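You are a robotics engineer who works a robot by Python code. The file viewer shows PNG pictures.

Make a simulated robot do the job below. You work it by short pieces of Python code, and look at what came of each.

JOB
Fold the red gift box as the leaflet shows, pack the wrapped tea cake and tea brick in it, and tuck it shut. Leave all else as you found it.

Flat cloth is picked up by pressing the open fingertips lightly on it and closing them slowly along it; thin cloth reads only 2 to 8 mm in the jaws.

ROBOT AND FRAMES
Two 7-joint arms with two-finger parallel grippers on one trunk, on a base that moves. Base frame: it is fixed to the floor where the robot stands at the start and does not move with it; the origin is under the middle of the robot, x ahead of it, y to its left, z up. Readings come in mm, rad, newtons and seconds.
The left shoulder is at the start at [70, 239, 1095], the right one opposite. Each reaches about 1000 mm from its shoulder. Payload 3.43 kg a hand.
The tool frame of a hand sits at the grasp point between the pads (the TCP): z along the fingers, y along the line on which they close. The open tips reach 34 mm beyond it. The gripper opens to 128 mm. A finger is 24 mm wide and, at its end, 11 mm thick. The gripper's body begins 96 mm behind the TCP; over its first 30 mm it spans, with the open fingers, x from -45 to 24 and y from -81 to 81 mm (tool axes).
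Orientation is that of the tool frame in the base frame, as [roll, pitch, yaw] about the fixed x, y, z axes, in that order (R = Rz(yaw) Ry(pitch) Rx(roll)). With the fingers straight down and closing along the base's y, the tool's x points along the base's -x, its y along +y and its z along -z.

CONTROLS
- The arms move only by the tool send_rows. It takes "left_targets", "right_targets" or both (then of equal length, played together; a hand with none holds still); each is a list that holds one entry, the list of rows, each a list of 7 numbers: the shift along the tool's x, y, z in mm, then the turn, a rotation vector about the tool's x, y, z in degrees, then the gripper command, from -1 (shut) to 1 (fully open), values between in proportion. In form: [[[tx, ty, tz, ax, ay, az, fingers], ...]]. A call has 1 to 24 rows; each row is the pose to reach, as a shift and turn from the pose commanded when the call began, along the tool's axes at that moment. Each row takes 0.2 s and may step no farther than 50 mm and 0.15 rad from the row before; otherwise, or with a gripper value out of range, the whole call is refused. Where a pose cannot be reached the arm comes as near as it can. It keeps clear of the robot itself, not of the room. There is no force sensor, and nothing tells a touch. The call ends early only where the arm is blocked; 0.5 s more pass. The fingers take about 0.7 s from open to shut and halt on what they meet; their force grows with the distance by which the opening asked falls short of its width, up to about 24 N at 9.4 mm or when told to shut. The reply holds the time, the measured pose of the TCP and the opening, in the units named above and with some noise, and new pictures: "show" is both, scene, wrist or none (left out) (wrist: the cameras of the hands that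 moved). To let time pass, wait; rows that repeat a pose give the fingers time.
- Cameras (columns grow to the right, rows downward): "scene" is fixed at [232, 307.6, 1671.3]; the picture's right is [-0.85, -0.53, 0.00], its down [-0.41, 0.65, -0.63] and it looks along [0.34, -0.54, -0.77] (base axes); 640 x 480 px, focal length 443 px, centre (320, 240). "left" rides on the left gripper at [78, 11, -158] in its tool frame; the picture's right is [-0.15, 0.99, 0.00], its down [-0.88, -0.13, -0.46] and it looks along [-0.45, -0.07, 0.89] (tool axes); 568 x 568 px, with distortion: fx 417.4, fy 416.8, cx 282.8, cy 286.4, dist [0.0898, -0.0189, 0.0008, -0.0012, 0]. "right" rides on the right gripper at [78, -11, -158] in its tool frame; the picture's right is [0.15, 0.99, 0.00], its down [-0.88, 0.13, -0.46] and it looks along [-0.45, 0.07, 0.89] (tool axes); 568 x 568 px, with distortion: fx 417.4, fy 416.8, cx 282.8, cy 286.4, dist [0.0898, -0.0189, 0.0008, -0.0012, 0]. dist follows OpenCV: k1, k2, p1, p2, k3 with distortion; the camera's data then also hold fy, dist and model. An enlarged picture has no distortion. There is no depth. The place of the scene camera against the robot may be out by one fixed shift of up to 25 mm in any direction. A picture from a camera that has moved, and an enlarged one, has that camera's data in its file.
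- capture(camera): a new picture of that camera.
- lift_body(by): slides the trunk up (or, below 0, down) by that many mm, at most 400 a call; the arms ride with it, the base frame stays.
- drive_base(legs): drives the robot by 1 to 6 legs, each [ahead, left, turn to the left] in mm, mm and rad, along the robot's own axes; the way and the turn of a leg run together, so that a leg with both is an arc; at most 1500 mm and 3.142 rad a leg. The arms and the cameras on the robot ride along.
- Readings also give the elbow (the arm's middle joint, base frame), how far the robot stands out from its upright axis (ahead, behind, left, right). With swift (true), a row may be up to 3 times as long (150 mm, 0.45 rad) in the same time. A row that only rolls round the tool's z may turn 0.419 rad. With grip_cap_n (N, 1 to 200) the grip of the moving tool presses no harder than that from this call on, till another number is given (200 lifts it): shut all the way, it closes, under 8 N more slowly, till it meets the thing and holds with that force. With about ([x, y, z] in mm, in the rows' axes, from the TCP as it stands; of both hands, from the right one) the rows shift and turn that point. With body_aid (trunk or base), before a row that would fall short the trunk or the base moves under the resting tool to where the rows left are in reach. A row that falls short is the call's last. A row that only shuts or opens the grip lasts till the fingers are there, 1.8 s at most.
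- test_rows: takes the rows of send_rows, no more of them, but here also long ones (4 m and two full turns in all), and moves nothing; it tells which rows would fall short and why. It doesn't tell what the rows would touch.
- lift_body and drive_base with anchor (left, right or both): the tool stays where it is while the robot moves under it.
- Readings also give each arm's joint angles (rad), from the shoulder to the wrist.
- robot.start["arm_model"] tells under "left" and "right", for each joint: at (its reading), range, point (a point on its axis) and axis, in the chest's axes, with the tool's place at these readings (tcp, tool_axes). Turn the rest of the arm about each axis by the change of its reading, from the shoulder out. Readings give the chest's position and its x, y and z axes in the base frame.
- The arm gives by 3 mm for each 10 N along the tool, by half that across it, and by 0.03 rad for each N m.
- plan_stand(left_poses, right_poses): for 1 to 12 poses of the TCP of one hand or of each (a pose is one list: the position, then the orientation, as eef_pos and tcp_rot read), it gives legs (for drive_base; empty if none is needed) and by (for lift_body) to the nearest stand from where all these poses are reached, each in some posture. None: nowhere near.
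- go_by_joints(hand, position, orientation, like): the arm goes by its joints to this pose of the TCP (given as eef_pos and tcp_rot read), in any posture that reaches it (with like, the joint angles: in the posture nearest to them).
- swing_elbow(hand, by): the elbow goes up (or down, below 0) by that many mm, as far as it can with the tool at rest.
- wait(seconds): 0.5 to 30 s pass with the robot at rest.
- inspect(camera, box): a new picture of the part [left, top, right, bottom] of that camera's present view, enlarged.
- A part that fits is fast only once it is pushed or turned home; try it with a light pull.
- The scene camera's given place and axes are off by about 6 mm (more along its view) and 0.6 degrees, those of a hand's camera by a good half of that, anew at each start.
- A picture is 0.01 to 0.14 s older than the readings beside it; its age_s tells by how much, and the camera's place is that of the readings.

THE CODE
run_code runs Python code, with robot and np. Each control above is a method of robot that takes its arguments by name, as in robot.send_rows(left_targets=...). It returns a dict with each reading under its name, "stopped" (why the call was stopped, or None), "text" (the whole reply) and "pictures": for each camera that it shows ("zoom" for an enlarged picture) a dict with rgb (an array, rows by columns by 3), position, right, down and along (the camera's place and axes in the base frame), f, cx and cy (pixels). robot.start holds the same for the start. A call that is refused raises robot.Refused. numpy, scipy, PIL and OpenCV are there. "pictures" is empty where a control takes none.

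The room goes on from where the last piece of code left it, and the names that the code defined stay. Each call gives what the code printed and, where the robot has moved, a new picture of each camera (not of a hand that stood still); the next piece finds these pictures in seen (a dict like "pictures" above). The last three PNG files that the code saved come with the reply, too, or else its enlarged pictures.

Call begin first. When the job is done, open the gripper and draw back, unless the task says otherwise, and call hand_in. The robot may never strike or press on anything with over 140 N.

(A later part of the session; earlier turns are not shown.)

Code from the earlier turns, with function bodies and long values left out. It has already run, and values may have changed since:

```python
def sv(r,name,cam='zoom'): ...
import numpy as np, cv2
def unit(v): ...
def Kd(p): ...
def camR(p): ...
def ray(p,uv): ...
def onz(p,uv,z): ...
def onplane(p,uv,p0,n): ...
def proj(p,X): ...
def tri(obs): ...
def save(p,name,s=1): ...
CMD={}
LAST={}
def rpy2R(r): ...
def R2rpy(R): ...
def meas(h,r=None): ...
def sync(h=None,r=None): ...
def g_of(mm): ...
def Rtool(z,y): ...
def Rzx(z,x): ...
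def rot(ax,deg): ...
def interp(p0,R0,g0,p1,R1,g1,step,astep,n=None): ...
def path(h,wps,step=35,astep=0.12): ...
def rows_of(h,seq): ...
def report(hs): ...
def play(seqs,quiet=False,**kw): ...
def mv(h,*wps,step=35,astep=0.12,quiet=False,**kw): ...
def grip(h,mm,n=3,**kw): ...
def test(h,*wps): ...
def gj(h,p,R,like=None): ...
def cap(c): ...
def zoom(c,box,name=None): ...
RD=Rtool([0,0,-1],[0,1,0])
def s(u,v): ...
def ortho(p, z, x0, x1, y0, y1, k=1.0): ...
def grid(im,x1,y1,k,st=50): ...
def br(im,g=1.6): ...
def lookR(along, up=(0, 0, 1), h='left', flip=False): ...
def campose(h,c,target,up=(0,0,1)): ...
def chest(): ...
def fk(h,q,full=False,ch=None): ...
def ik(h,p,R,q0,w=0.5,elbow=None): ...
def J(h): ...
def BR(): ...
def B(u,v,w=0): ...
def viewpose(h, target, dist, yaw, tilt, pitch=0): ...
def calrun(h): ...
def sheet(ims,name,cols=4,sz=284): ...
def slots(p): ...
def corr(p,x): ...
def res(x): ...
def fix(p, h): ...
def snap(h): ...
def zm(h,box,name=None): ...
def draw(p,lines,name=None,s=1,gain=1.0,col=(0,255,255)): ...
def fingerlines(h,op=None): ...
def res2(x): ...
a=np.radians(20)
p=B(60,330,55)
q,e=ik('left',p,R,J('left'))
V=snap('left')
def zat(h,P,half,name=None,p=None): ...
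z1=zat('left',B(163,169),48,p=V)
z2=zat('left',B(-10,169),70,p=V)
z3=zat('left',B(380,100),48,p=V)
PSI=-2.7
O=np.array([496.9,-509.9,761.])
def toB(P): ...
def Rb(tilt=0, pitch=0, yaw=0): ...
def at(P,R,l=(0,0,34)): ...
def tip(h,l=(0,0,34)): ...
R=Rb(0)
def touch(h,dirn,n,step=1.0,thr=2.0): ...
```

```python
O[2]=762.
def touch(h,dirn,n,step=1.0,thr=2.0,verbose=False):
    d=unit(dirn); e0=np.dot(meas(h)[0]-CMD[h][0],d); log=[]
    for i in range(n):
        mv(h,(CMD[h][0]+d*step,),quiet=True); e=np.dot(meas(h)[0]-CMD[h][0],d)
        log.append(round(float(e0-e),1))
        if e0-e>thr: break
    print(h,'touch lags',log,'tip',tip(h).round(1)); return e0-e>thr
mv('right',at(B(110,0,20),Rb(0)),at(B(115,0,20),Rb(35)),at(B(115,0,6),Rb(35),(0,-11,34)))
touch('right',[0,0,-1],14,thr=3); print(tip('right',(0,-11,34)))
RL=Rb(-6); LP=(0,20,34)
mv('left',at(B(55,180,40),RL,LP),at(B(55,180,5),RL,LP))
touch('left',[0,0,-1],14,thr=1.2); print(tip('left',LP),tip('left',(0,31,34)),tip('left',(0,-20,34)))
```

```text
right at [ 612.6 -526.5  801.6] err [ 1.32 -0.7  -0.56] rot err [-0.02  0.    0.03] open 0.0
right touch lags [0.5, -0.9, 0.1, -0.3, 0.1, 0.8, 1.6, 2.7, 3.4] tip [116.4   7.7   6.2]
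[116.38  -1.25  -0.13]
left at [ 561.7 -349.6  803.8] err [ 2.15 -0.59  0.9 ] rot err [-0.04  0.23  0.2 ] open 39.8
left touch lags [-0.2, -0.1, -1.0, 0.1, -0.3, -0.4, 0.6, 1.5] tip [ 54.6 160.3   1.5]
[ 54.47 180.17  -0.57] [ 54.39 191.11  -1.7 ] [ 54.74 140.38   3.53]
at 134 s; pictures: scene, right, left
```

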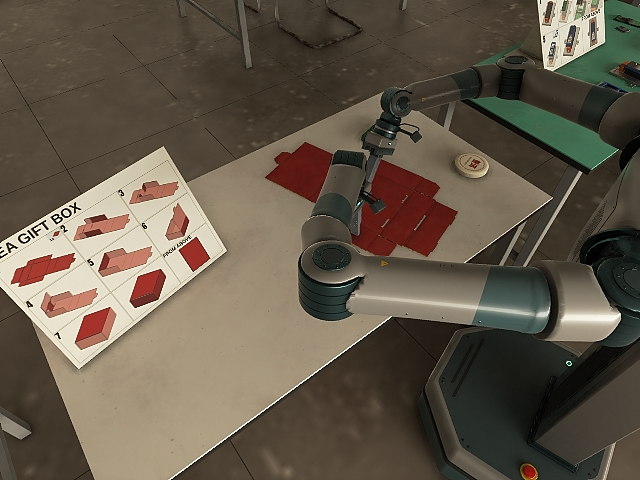

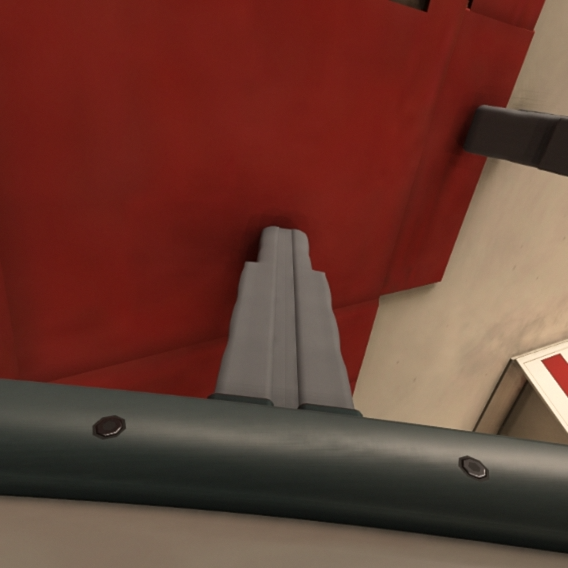

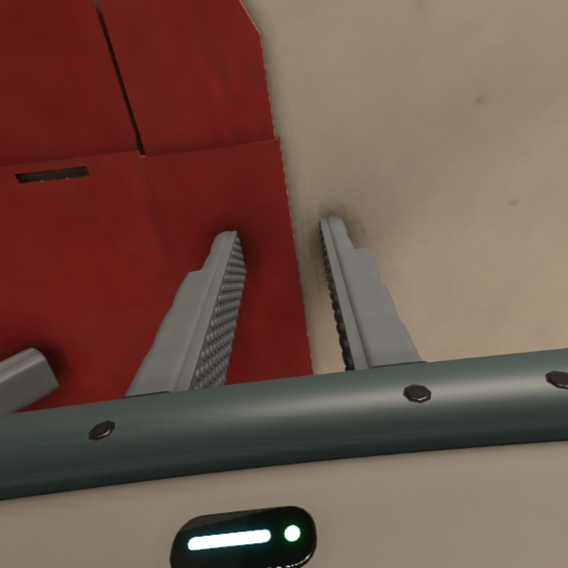

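```python
RL=Rb(-3); LP=(0,35,34)
mv('left',(CMD['left'][0]+[0,0,8],),at(B(42,177,6),RL,LP)+(70,),at(B(42,177,2),RL,LP),quiet=True)
touch('left',[0,0,-1],14,thr=0.9,step=0.7); print(tip('left',LP),tip('left',(0,46,34)),tip('left',(0,-35,34)))
mv('left',(CMD['left'][0]+[0,0,0.6],))
touch('left',BR()@[0,-1,0],14,thr=2.0); print(tip('left',LP),LAST['r']['left_opening'],tip('right',(0,-11,34)))
```

```text
left touch lags [-0.2, 0.0, -2.4, -1.6, -0.9, -0.3, 0.3, 0.9] tip [ 41.5 142.    0.4]
[ 41.56 176.98  -1.29] [ 41.59 187.97  -1.84] [ 41.39 107.07   2.18]
left at [ 545.1 -368.3  796.4] err [-0.53 -0.09  1.61] rot err [ 0.22  0.05 -0.14] open 69.4
left touch lags [0.9, 1.8, 2.5] tip [ 41.5 141.7   0.3]
[ 41.52 176.66  -1.23] 70.3 [116.43  -1.21  -0.19]
at 141 s; pictures: scene, left
```

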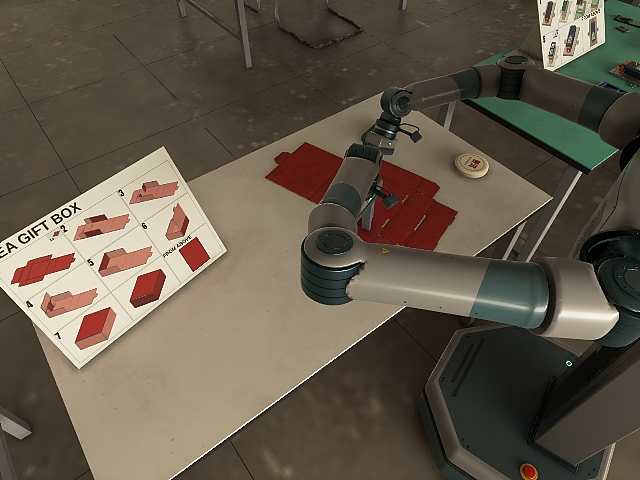

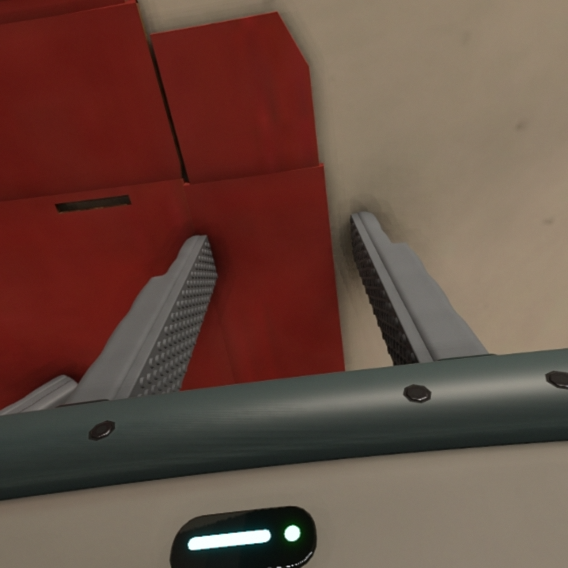

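```python
V=snap('left'); print(toB(onz(V,(324,166),762)),toB(onz(V,(344,365),762)))
def stp(h,du,dv,dw,l):
    mv(h,(CMD[h][0]+BR()@[du,dv,dw],),quiet=True)
    p,R=CMD[h]; print('cmd',toB(p+R@np.array(l)).round(1),'meas',tip(h,l).round(2),LAST['r'][h+'_opening'])
stp('left',0,1,1.3,LP)
for i in range(5): stp('left',0,-1.5,0,LP)
```

```text
[  4.08 168.83   0.  ] [117.44 168.62   0.  ]
cmd [ 42.  175.   -1.7] meas [ 40.31 175.87  -0.76] 69.4
cmd [ 42.  173.5  -1.7] meas [ 42.33 174.44  -1.66] 69.4
cmd [ 42.  172.   -1.7] meas [ 42.26 173.94  -1.96] 69.8
cmd [ 42.  170.5  -1.7] meas [ 42.42 170.44  -1.36] 69.6
cmd [ 42.  169.   -1.7] meas [ 41.92 170.42   0.14] 69.6
cmd [ 42.  167.5  -1.7] meas [ 41.55 168.63  -1.63] 69.9
at 144 s; pictures: scene, left
```

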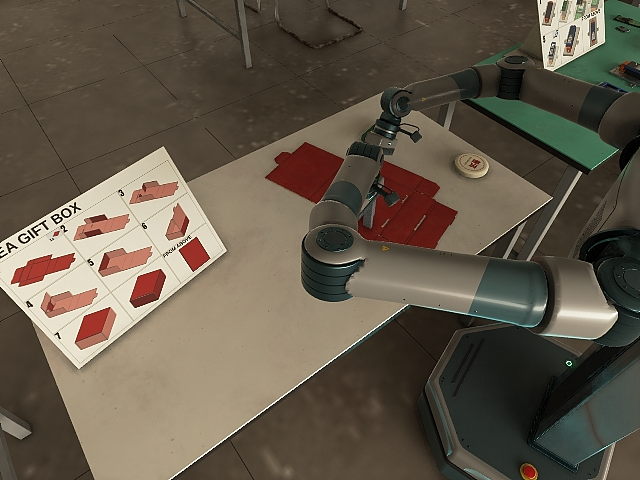

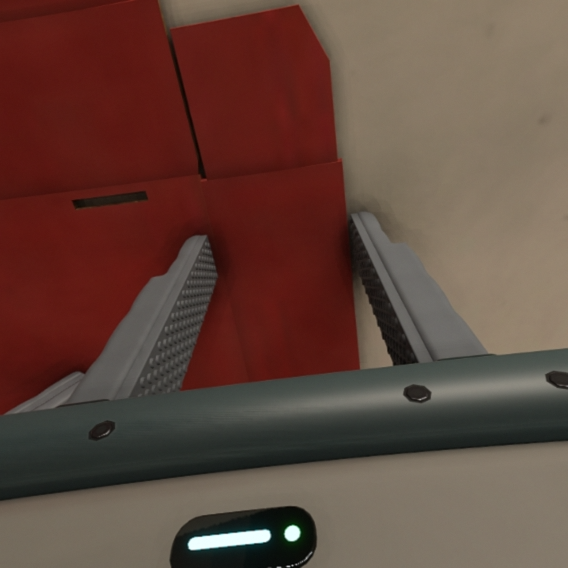

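```python
stp('left',0,-1.3,-0.3,LP); stp('left',0,-1.2,0,LP)
def arcpt(u,sg,r,a,hv=103.,hw=-1.5): return B(u,sg*(hv+r*np.cos(np.radians(a))),hw+r*np.sin(np.radians(a)))
mv('left',*[at(arcpt(42,1,62,a),RL,LP) for a in (1,2,4,6,9,12,15)])
print(tip('left',LP),LAST['r']['left_opening'])
save(snap('right'),'a.png')
```

```text
cmd [ 42.  166.2  -2. ] meas [ 41.47 166.17  -1.59] 70.0
cmd [ 42. 165.  -2.] meas [ 41.48 166.07  -1.59] 70.1
left at [ 545.1 -381.5  811.9] err [ 0.14  0.81 -0.43] rot err [-0.07  0.   -0.08] open 69.8
[ 42.15 163.66  14.07] 69.8
at 147 s; pictures: scene, left, a.png
```

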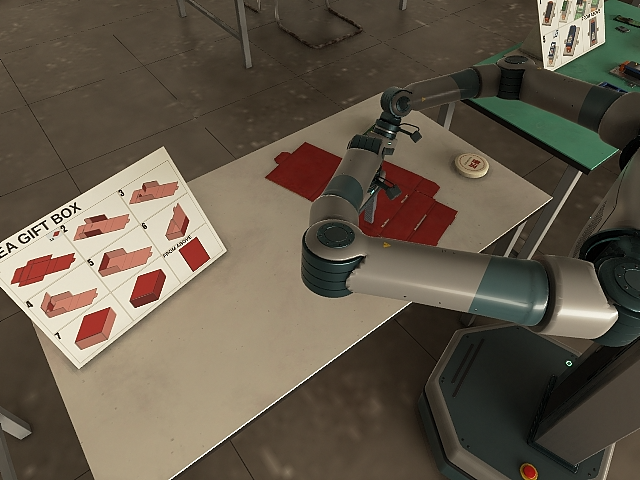

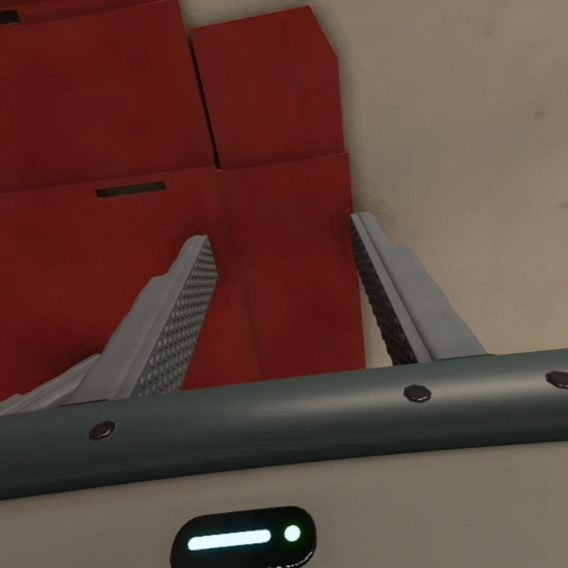

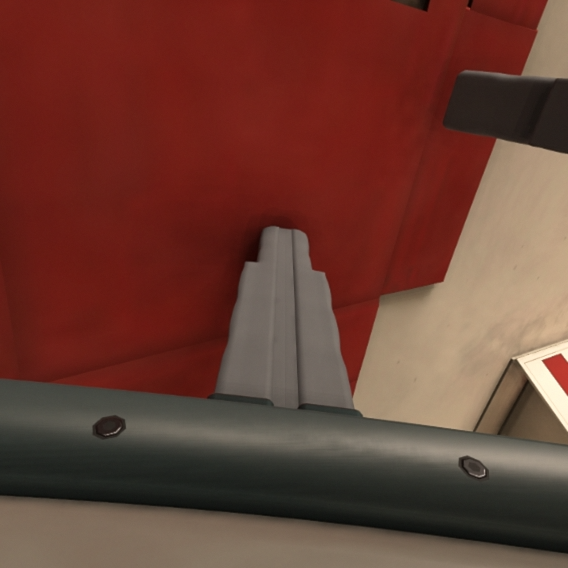

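```python
mv('left',at(B(42,174,12),RL,LP),at(B(42,174,-1.5),RL,LP),at(B(42,170,-2.2),RL,LP),step=10)
print(tip('left',LP))
for i in range(6): stp('left',0,-1.3,0,LP)
V=snap('left'); zat('left',B(42,168,0),48,'a.png',V)
```

```text
left at [ 544.9 -373.6  796.5] err [-0.4   1.6   0.91] rot err [ 0.1  -0.12 -0.03] open 70.4
[ 41.61 171.65  -1.23]
cmd [ 42.  168.7  -2.2] meas [ 40.95 169.36  -0.69] 70.4
cmd [ 42.  167.4  -2.2] meas [ 40.89 169.22  -0.73] 70.0
cmd [ 42.  166.1  -2.2] meas [ 40.8  168.41  -1.93] 70.0
cmd [ 42.  164.8  -2.2] meas [ 40.79 168.05  -1.99] 70.6
cmd [ 42.  163.5  -2.2] meas [ 41.02 165.99  -1.96] 70.6
cmd [ 42.  162.2  -2.2] meas [ 40.99 165.86  -1.89] 70.6
at 152 s; pictures: scene, left, a.png
```

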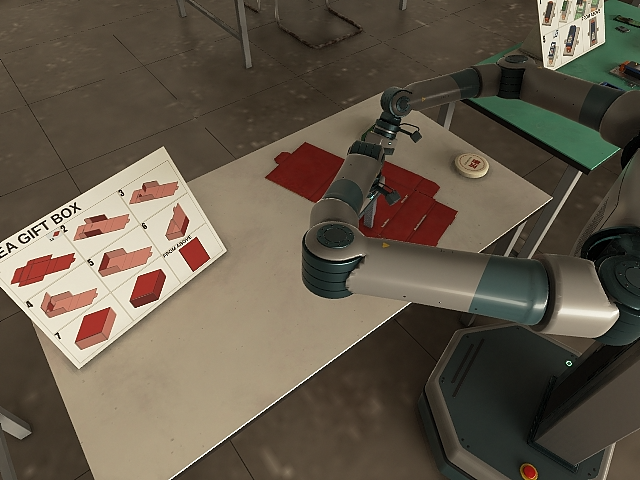

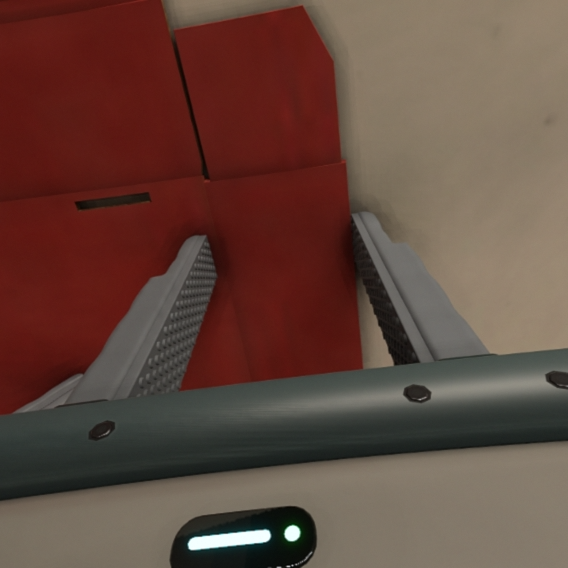

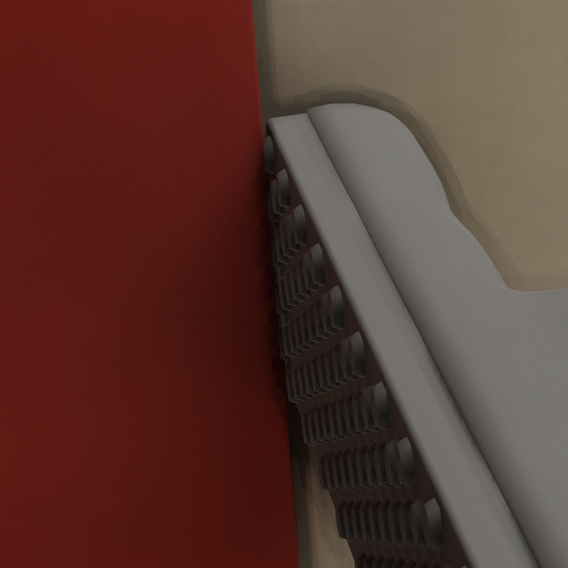

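```python
print(toB(onz(V,(346,162),762)))
mv('left',*[at(arcpt(42,1,58.5,a),RL,LP) for a in (0,1.5,3,5,8,11,15)])
print(tip('left',LP),LAST['r']['left_opening'])
save(snap('right'),'a.png')
```

```text
[  3.34 166.83   0.  ]
left at [ 543.7 -383.1  809.4] err [-1.1   2.58 -2.03] rot err [0.39 0.04 0.09] open 70.8
[ 40.69 162.28  11.84] 70.8
at 153 s; pictures: scene, left, a.png
```

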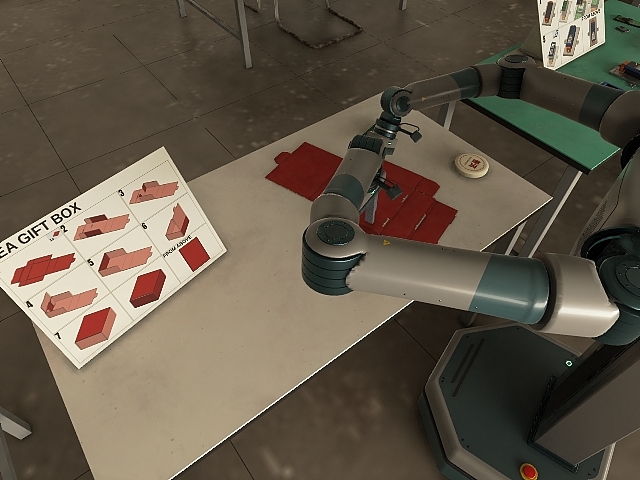

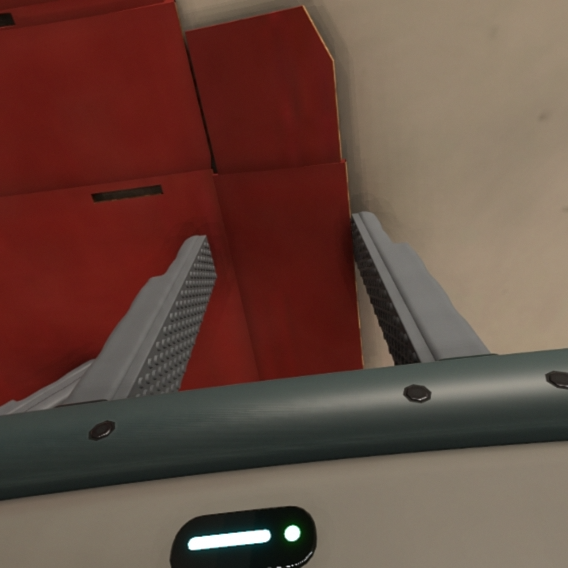

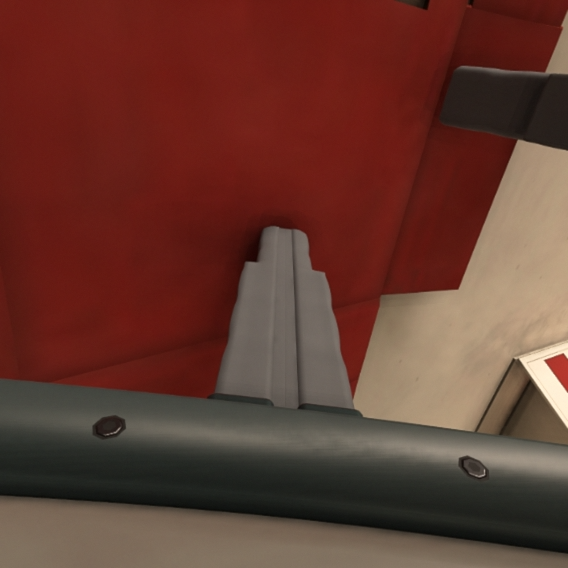

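```python
mv('left',*[at(arcpt(42,1,59,a),RL,LP) for a in range(20,61,5)])
save(snap('right'),'a.png')
RL2=Rb(-10)
mv('left',at(arcpt(42,1,55,70),RL,LP),at(arcpt(42,1,52,80),Rb(-6),LP),at(arcpt(42,1,51,90),RL2,LP),at(arcpt(42,1,51,100),RL2,LP),step=5)
print(tip('left',LP),LAST['r']['left_opening'])
save(snap('right'),'b.png')
```

```text
left at [ 543.8 -410.5  847.9] err [0.27 2.16 0.52] rot err [ 0.67 -0.03  0.15] open 70.8
left at [ 542.2 -445.1  851.5] err [0.26 1.27 1.21] rot err [ 0.11 -0.12  0.09] open 70.2
[42.23 95.5  49.99] 70.2
at 158 s; pictures: scene, left, a.png, b.png
```

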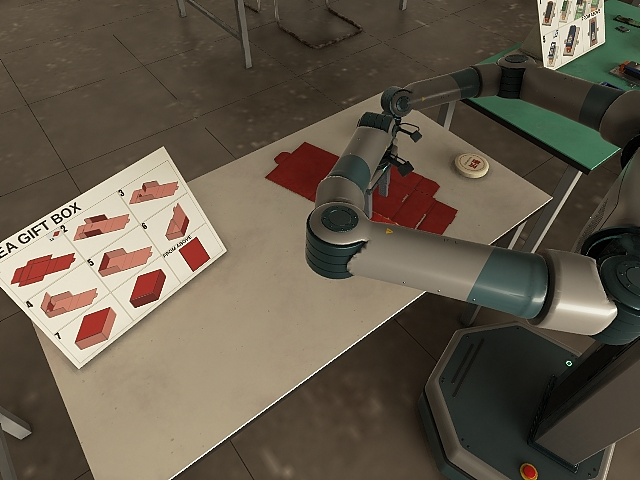

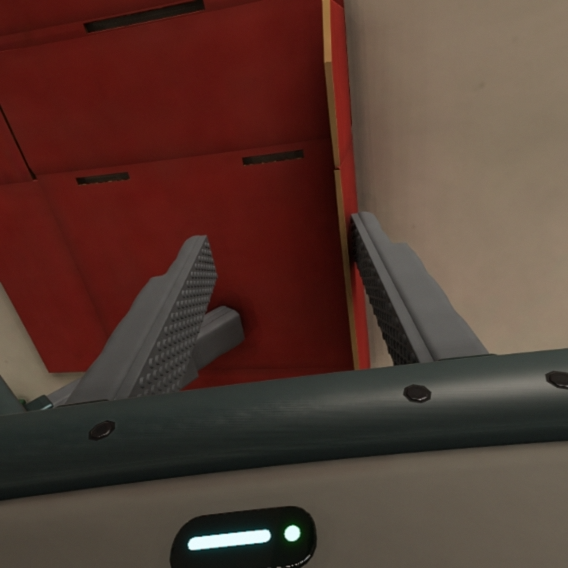

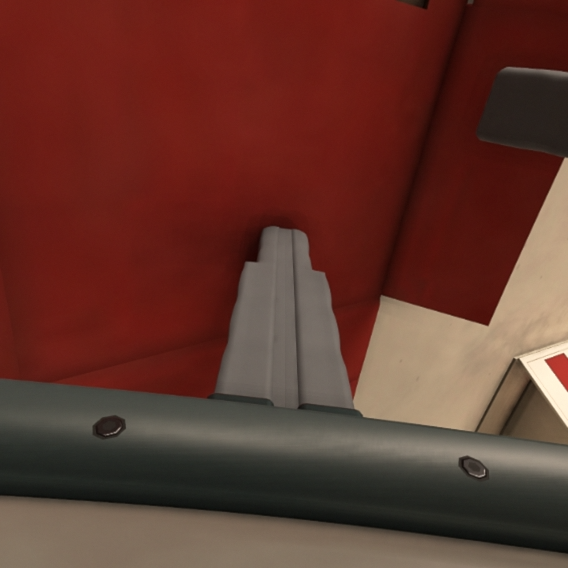

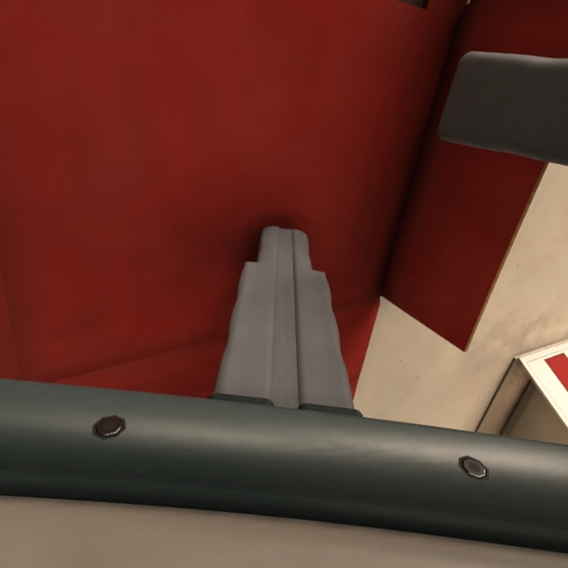

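```python
VR=snap('right')
U=BR()[:,0]; Vv=BR()[:,1]
print(toB(onz(VR,(380,296),762)), toB(onplane(VR,(465,350),B(162,0),U)))
mv('left',at(B(42,150,50),RL2,LP),step=10)
robot.wait(seconds=2)
VR=snap('right');save(VR,'b.png')
```

```text
[163.81  97.26   0.  ] [162.    92.72  65.23]
left at [ 545.  -388.8  851.6] err [0.43 1.78 0.04] rot err [-0.12  0.06 -0.03] open 70.0
at 162 s; pictures: scene, left, b.png
```

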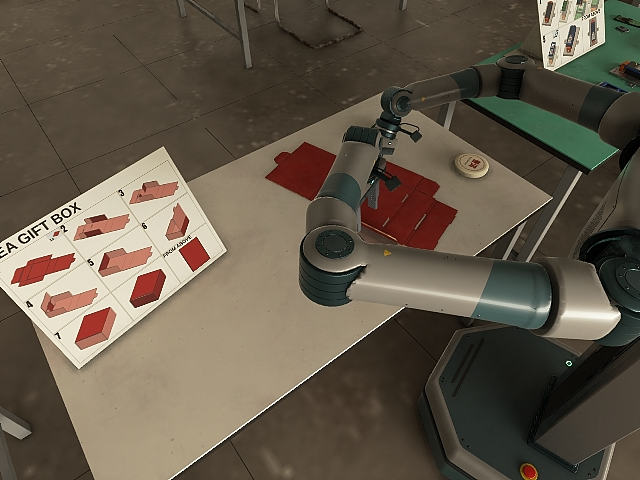

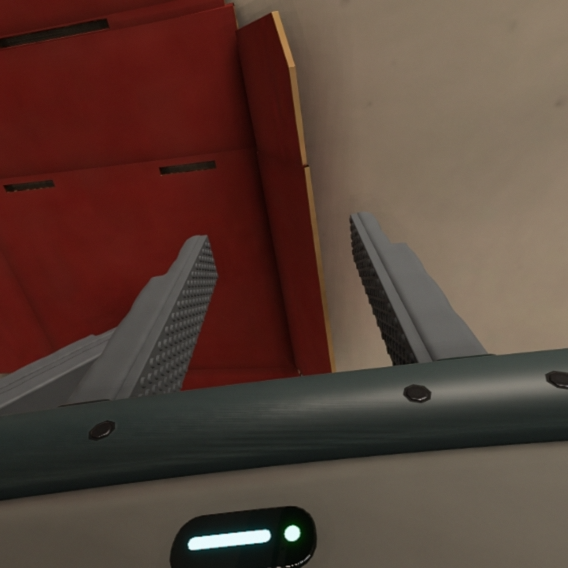

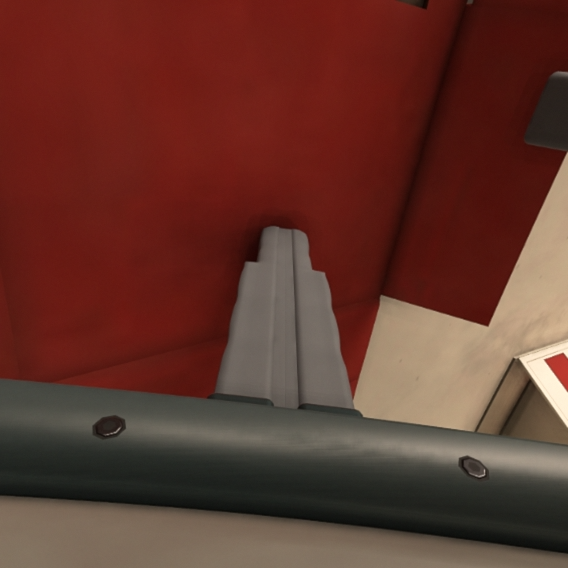

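```python
def wang(uv,hv=99.5):
    P=toB(onplane(VR,uv,B(162,0),U)); return P, np.degrees(np.arctan2(P[2]+0.5,P[1]-hv))
print(wang((488,325)),wang((465,350)),wang((441,282)))
RL3=Rb(-20)
wps=[at(arcpt(42,1,51,80),RL2,LP),at(arcpt(42,1,51,100),Rb(-15),LP),at(arcpt(42,1,51,110),RL3,LP),at(arcpt(42,1,51,120),RL3,LP),at(arcpt(42,1,51,128),RL3,LP)]
print(test('left',*wps))
mv('left',*wps,step=6)
VR=snap('right');save(VR,'a.png'); save(snap('left'),'c.png')
mv('left',at(arcpt(42,1,51,100),RL3,LP),at(B(42,135,50),RL2,LP),step=10)
robot.wait(seconds=1)
VR=snap('right');save(VR,'b.png')
```

```text
(array([162.  , 133.14,  55.  ]), np.float64(58.78164409628208)) (array([162.  ,  92.71,  65.26]), np.float64(95.89125263679924)) (array([162.  , 158.56,   3.47]), np.float64(3.843917615246032))
every row is in reach
left at [ 541.4 -460.3  846.5] err [0.18 1.29 1.89] rot err [0.2  0.11 0.14] open 70.1
left at [ 544.5 -405.3  851.4] err [ 0.63  0.26 -0.16] rot err [-0.34  0.13  0.15] open 69.6
at 168 s; pictures: scene, left, a.png, c.png, b.png
```

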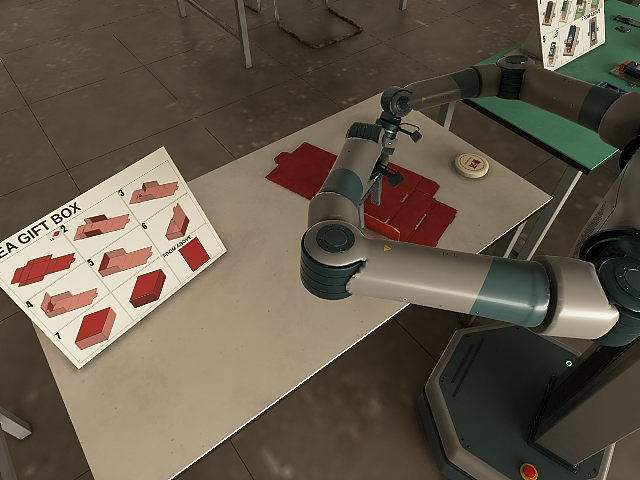

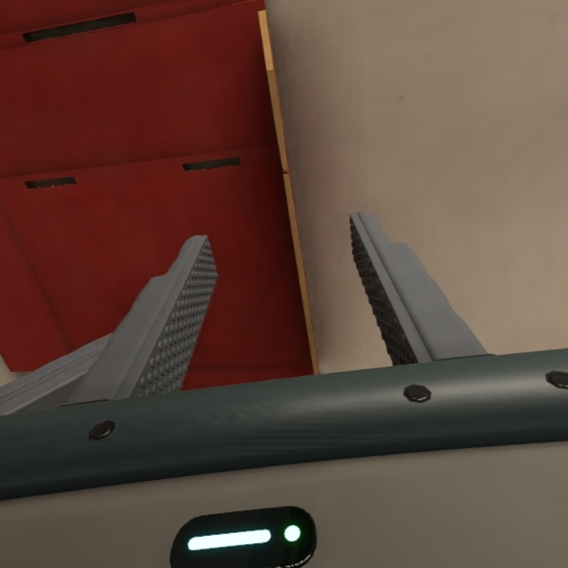

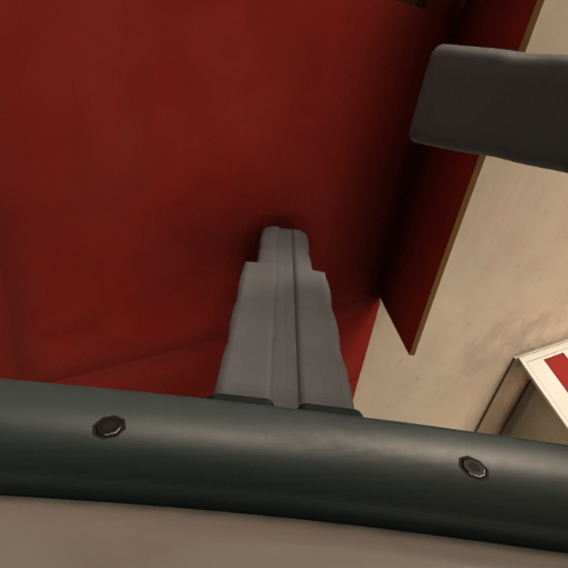

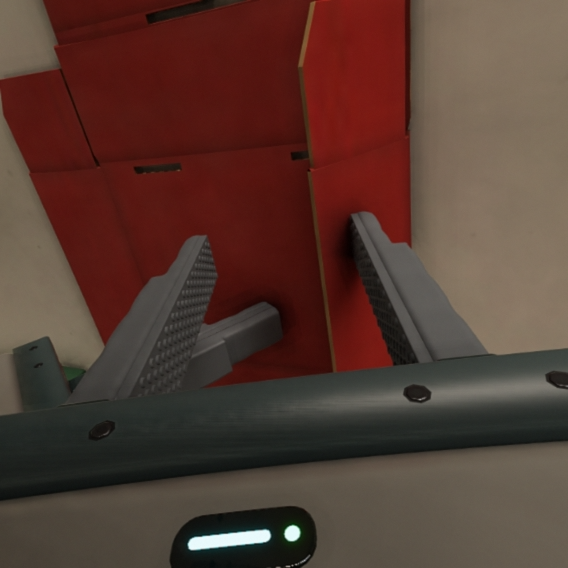

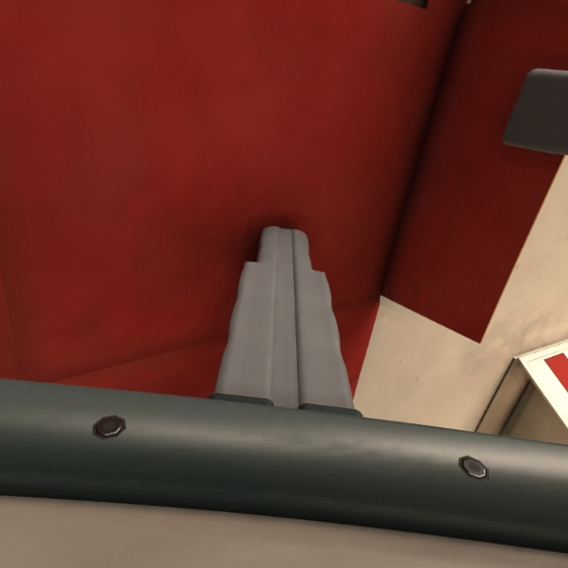

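```python
print(wang((411,354)),wang((480,343)))
VL=snap('left'); print(toB(onz(VL,(283,174),762+64.5)),toB(onz(VL,(313,372),762+64.5)))
```

```text
(array([162.  ,  60.41,  55.  ]), np.float64(125.15667392566927)) (array([162.  , 108.57,  64.72]), np.float64(82.07829931473047))
[  3.85 108.98  64.5 ] [113.3 109.7  64.5]
at 168 s; pictures: none, as the robot has not moved
```

```python
RL4=Rb(-25)
wps=[at(arcpt(42,1,51,100),Rb(-15),LP),at(arcpt(42,1,51,115),RL3,LP),at(arcpt(42,1,51,128),RL4,LP),at(arcpt(42,1,51,138),RL4,LP)]
mv('left',*wps,step=6)
VR=snap('right');save(VR,'a.png')
mv('left',at(arcpt(42,1,51,110),RL3,LP),at(B(42,130,50),RL2,LP),step=10)
robot.wait(seconds=1)
VR=snap('right');save(VR,'b.png')
```

```text
left at [ 539.8 -463.4  842.1] err [-1.3   0.78  1.87] rot err [ 0.03 -0.17 -0.08] open 69.7
left at [ 543.8 -409.6  852. ] err [0.17 0.96 0.44] rot err [-0.23  0.01 -0.03] open 69.6
at 174 s; pictures: scene, left, a.png, b.png
```

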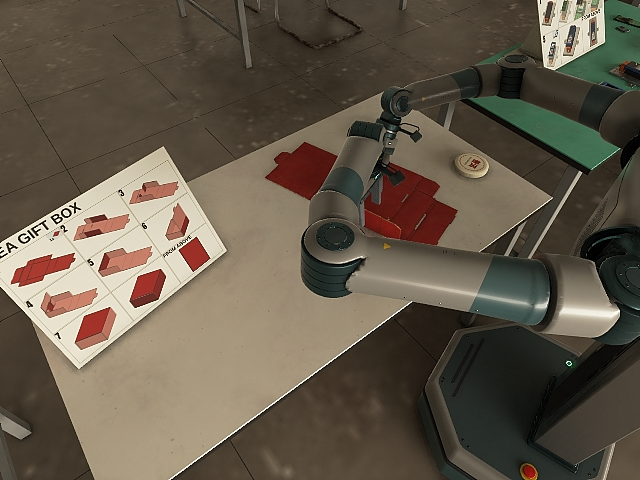

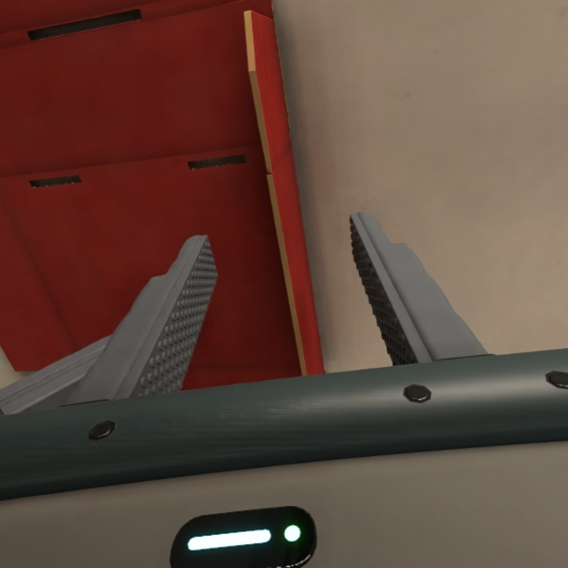

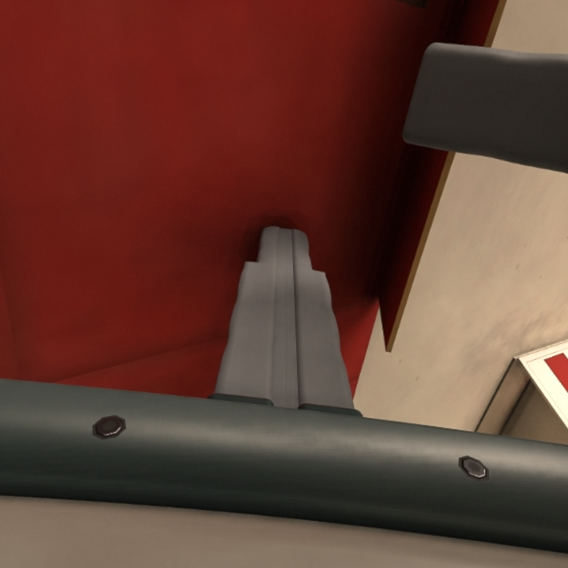

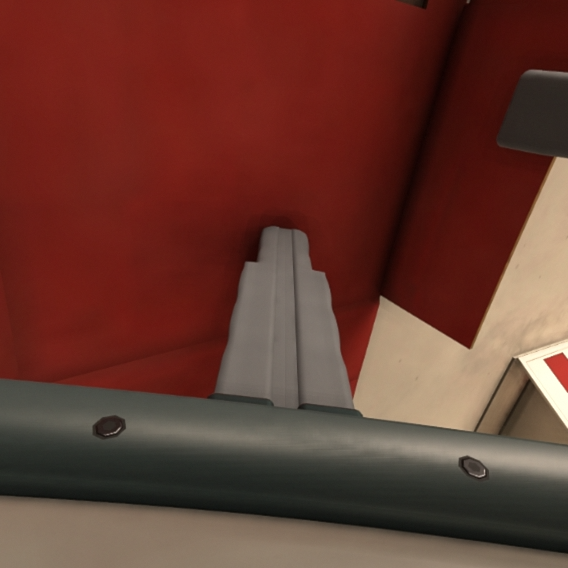

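```python
print(wang((386,350)),wang((470,348)))
mv('left',at(B(42,130,110),RL2,LP),(B(60,230,200),Rb(0),0),quiet=True)
mv('right',(CMD['right'][0]+[0,0,40],),(B(20,-20,150),Rb(0),128),quiet=True)
def findslots(p,pts):
    im=p['rgb'].astype(float); red=(im[...,0]-im[...,1])/(im.sum(2)+1)
    med=np.median(red[red>0.35]); m=(red<med*0.62).astype(np.uint8)
    n,lab,stt,cen=cv2.connectedComponentsWithStats(m); out=[]
    for uv in proj(p,pts):
        c=[i for i in range(1,n) if 40<stt[i,4]<2500 and np.linalg.norm(cen[i]-uv)<35]
        out.append(cen[max(c,key=lambda i:stt[i,4])] if c else None)
    return out
def relocate(p):
    global O,PSI
    a,b=[onz(p,uv,761.5) for uv in findslots(p,[B(7,55.5),B(7,-55.5)])]
    d=a-b; psi=np.degrees(np.arctan2(-d[0],d[1])); c=(a+b)/2
    PSI=psi; On=c-BR()@[7,0,0]; print('shift',On[:2]-O[:2],'psi',psi,'slot gap',np.linalg.norm(d)); O=np.array([On[0],On[1],762.])
V=snap('right'); relocate(V)
save(br(V['rgb'],1.3),'a.png',1.5)
```

```text
(array([162.  ,  50.3 ,  47.13]), np.float64(135.92913421697997)) (array([162.  ,  97.85,  65.5 ]), np.float64(91.43050569942321))
shift [ 0.6  -4.67] psi -2.1359293249199465 slot gap 110.71236876035475
at 179 s; pictures: scene, right, left, a.png
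```

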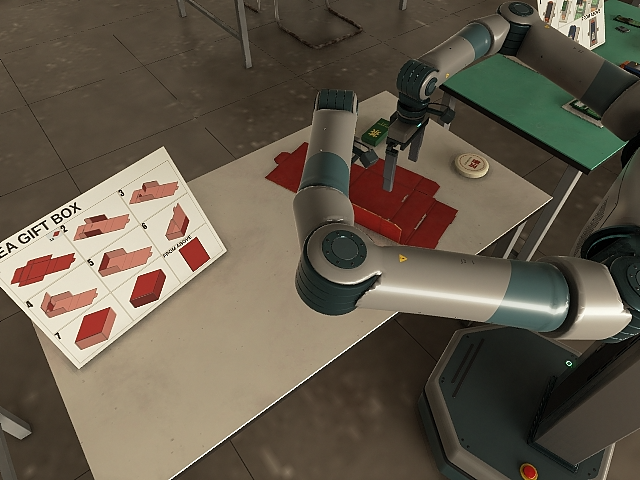

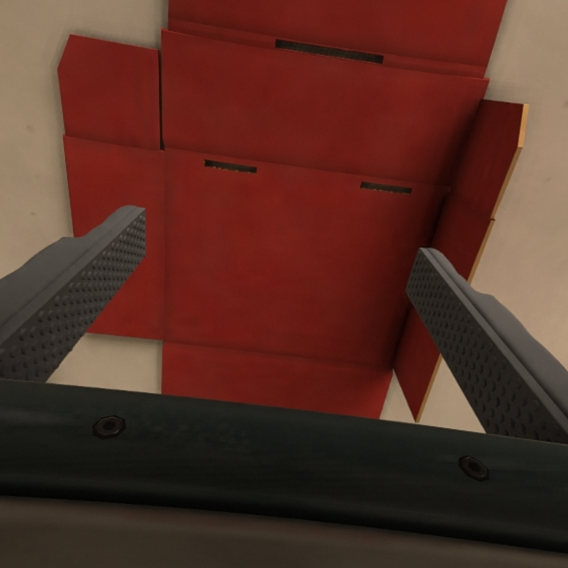

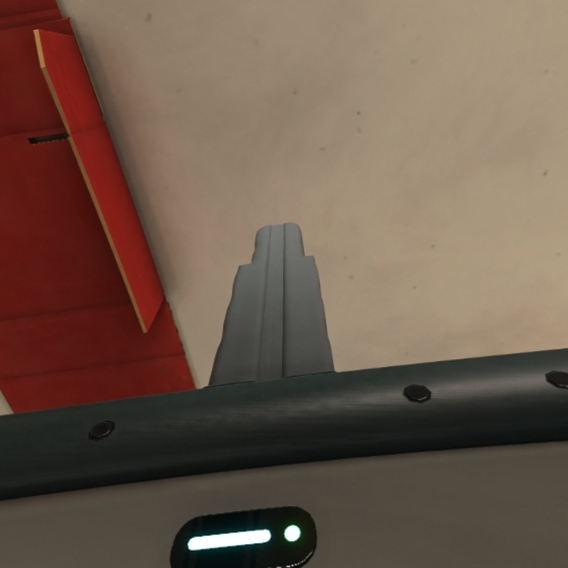

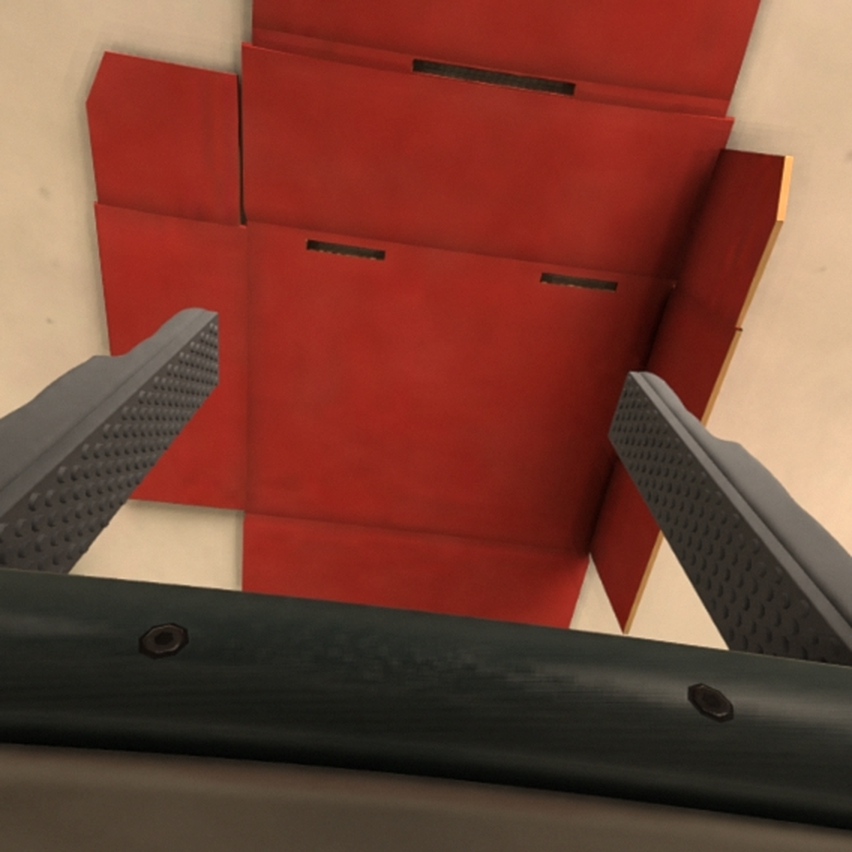

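```python
VL=snap('left')
for n,uv in dict(Rwall_front_outer=(94,203),Rear_front=(105,52),Rear_in=(237,74),Rhinge_front=(246,225),Rhinge_back=(244,511),Lhinge_front=(675,286),Lhinge_back=(589,553),frontwall_R=(243,43),frontwall_L=(733,118),rimR=(253,30),slotA=(413,59),slotB=(412,72),slotC=(575,83),slotD=(573,96),bslotA=(306,240),bslotB=(306,251),bslotC=(385,251),bslotD=(384,261)).items():
    print(n,toB(onz(V,s(*uv),762)).round(1))
for a,b in ((s(626,632),(143,333)),(s(781,222),(41,66)),(s(786,156),(35,30))):
    P,e=tri([(V,a),(VL,b)]); print(toB(P),e)
```

```text
Rwall_front_outer [   3.2 -167.     0. ]
Rear_front [ -55.2 -155.8    0. ]
Rear_in [ -56.  -104.6    0. ]
Rhinge_front [   2.4 -101.5    0. ]
Rhinge_back [ 160.1 -101.6    0. ]
Lhinge_front [  3.1 101.1   0. ]
Lhinge_back [162.7 100.6   0. ]
frontwall_R [ -66.9 -102.     0. ]
frontwall_L [-67.3 101.7   0. ]
rimR [-71.8 -98.1   0. ]
slotA [-71.6 -34.1   0. ]
slotB [-67.1 -34.    0. ]
slotC [-72.   33.2   0. ]
slotD [-67.5  33.6   0. ]
bslotA [  5.  -74.4   0. ]
bslotB [ 10.  -74.1   0. ]
bslotC [  4.8 -37.7   0. ]
bslotD [  9.4 -37.7   0. ]
[161.91 103.03  63.94] [0.6, 0.6]
[-35.4  103.55  62.9 ] [0.3, 0.3]
[-55.36 102.67  50.93] [0.3, 0.3]
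at 179 s; pictures: none, as the robot has not moved
```

```python
RR=Rb(3); LPr=(0,-35,34)
mv('right',(B(42,-150,120),RR,70),at(B(42,-174,30),RR,LPr),quiet=True)
RH=Rb(-28); HP=(0,11,34)
mv('left',(B(120,120,200),Rb(-10)),at(B(120,0,110),RH,HP),at(B(120,0,5),RH,HP),quiet=True)
touch('left',[0,0,-1],14,thr=3.2); print(tip('left',HP))
mv('right',at(B(42,-173,2),RR,LPr),quiet=True)
touch('right',[0,0,-1],14,thr=0.9,step=0.8); print(tip('right',LPr),tip('right',(0,-46,34)),toB(CMD['right'][0]+RR@np.array(LPr)))
```

```text
left touch lags [0.0, 1.0, 0.8, 2.0, 2.5, 1.5, 2.3, 3.1, 5.0] tip [118.7  -8.2   5.6]
[118.77   1.44   0.35]
right touch lags [1.5] tip [  42.6 -138.6    0.5]
[  42.68 -173.51   -1.19] [  42.7  -184.5    -1.74] [  42.  -173.     1.2]
at 189 s; pictures: scene, right, left
```

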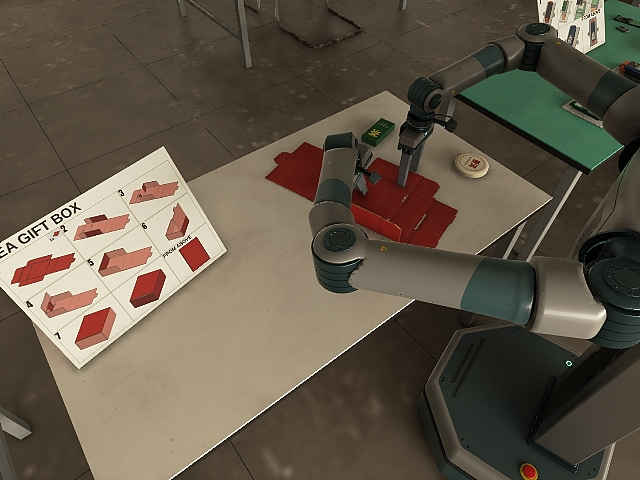

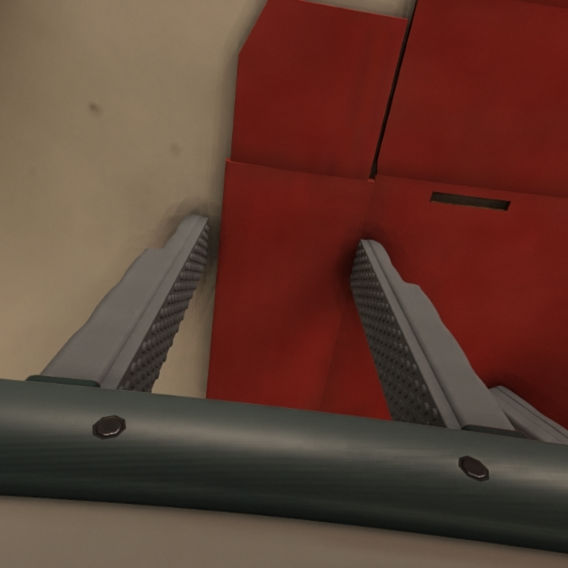

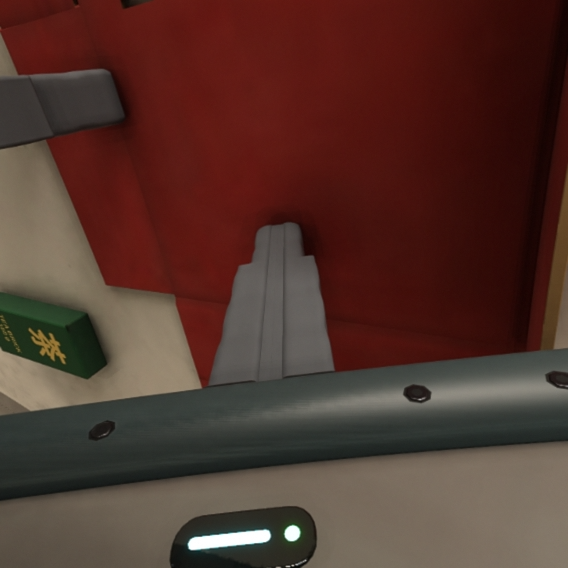

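```python
stp('right',0,3,-1.5,LPr)
for i in range(6): stp('right',0,1.5,-0.2,LPr)
```

```text
cmd [  42.  -170.    -0.3] meas [  44.61 -172.55   -0.59] 70.5
cmd [  42.  -168.5   -0.5] meas [  43.34 -170.59   -1.39] 70.3
cmd [  42.  -167.    -0.7] meas [  42.78 -168.01   -1.29] 70.8
cmd [  42.  -165.5   -0.9] meas [  43.74 -168.14   -1.83] 71.0
cmd [  42.  -164.    -1.1] meas [  42.31 -165.73   -0.99] 71.4
cmd [  42.  -162.5   -1.3] meas [  42.77 -164.75   -1.46] 71.4
cmd [  42.  -161.    -1.5] meas [  42.76 -164.59   -1.53] 72.1
at 193 s; pictures: scene, right
```

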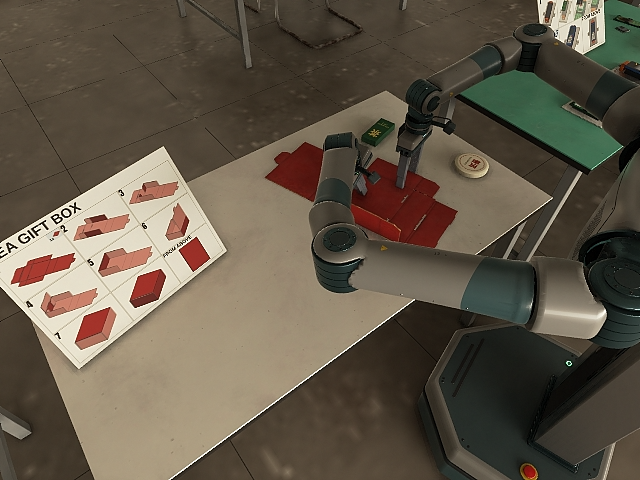

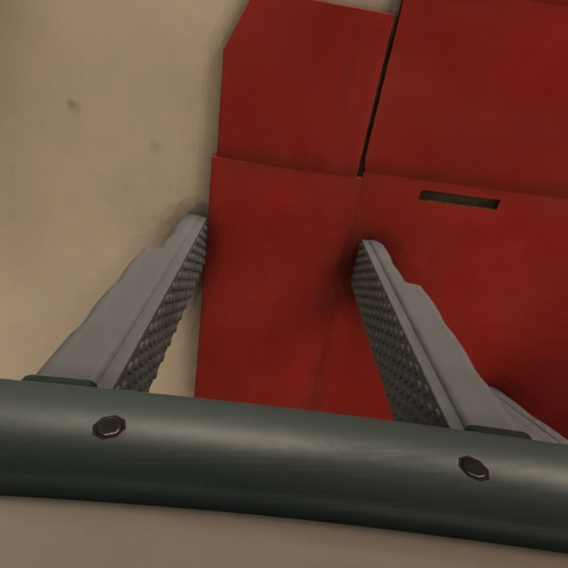

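```python
mv('right',*[at(arcpt(42,-1,59,a,hv=101.5),RR,LPr) for a in (0,1.5,3,5,8,11,15,20,25,30)])
save(snap('left'),'a.png')
```

```text
right at [ 537.4 -634.3  824.1] err [ 2.38  1.17 -1.69] rot err [-0.27  0.12  0.04] open 70.6
at 195 s; pictures: scene, right, a.png
```

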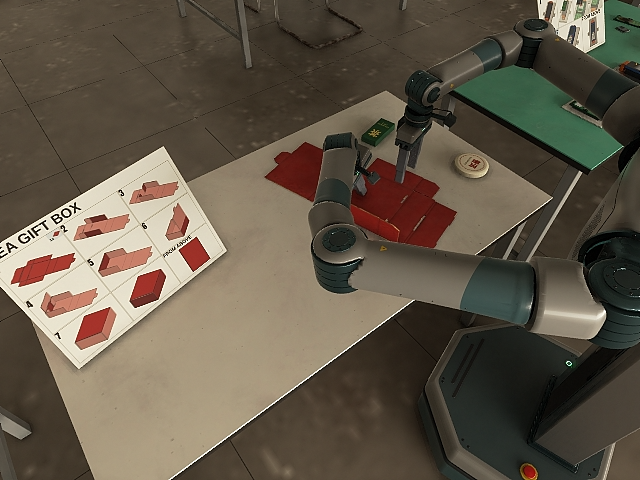

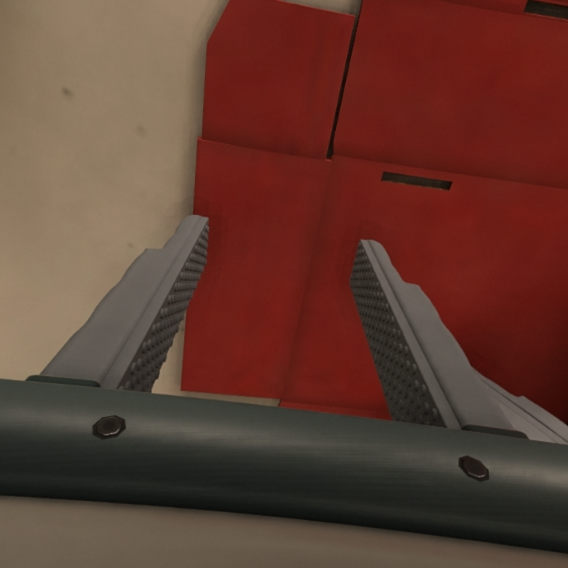

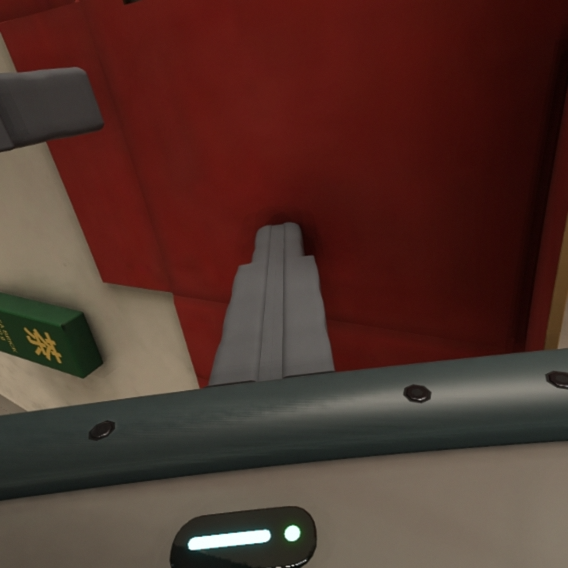

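```python
V=snap('right'); print(tip('left',HP),toB(CMD['left'][0]+RH@np.array(HP)))
for n,uv in dict(Rwall_front_outer=(198,139),Rwall_back_outer=(181,390),hinge_front=(331,158),hinge_back=(280,399),slotA=(383,172),slotC=(452,181)).items():
    print(n,toB(onz(V,uv,762)).round(1))
```

```text
[121.29   4.48  -0.57] [120.   0.  -4.]
Rwall_front_outer [   3.9 -161.6    0. ]
Rwall_back_outer [ 160.  -163.4    0. ]
hinge_front [  3.3 -96.    0. ]
hinge_back [161.4 -98.6   0. ]
slotA [  6.5 -68.1   0. ]
slotC [  6.5 -31.4   0. ]
at 195 s; pictures: none, as the robot has not moved
```

```python
mv('left',(CMD['left'][0]+[0,0,-1.5],))
mv('right',at(B(75,-170,20),RR,LPr),at(B(75,-169,-0.5),RR,LPr),step=15)
for i in range(8): stp('right',0,2,-0.15,LPr)
print(tip('left',HP))
```

```text
left at [ 619.  -508.4  796.5] err [1.35 4.39 4.82] rot err [-0.05 -0.06 -0.19] open 0.3
right at [ 568.1 -654.   796. ] err [ 0.72 -0.9  -1.29] rot err [-0.38  0.13  0.04] open 70.6
cmd [  75.  -167.    -0.6] meas [  76.34 -168.25   -1.59] 70.6
cmd [  75.  -165.    -0.8] meas [  75.27 -166.36   -1.23] 70.7
cmd [  75.  -163.    -0.9] meas [  74.99 -164.27   -2.43] 70.6
cmd [  75.  -161.    -1.1] meas [  75.06 -162.94   -0.86] 71.2
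cmd [  75.  -159.    -1.2] meas [  74.39 -163.04   -0.99] 71.8
cmd [  75.  -157.    -1.4] meas [  74.24 -162.72   -1.02] 72.5
cmd [  75.  -155.    -1.5] meas [  75.61 -160.26   -0.62] 72.8
cmd [  75.  -153.    -1.7] meas [  76.09 -158.14   -1.02] 73.1
[121.28   4.89  -0.51]
at 201 s; pictures: scene, right
```

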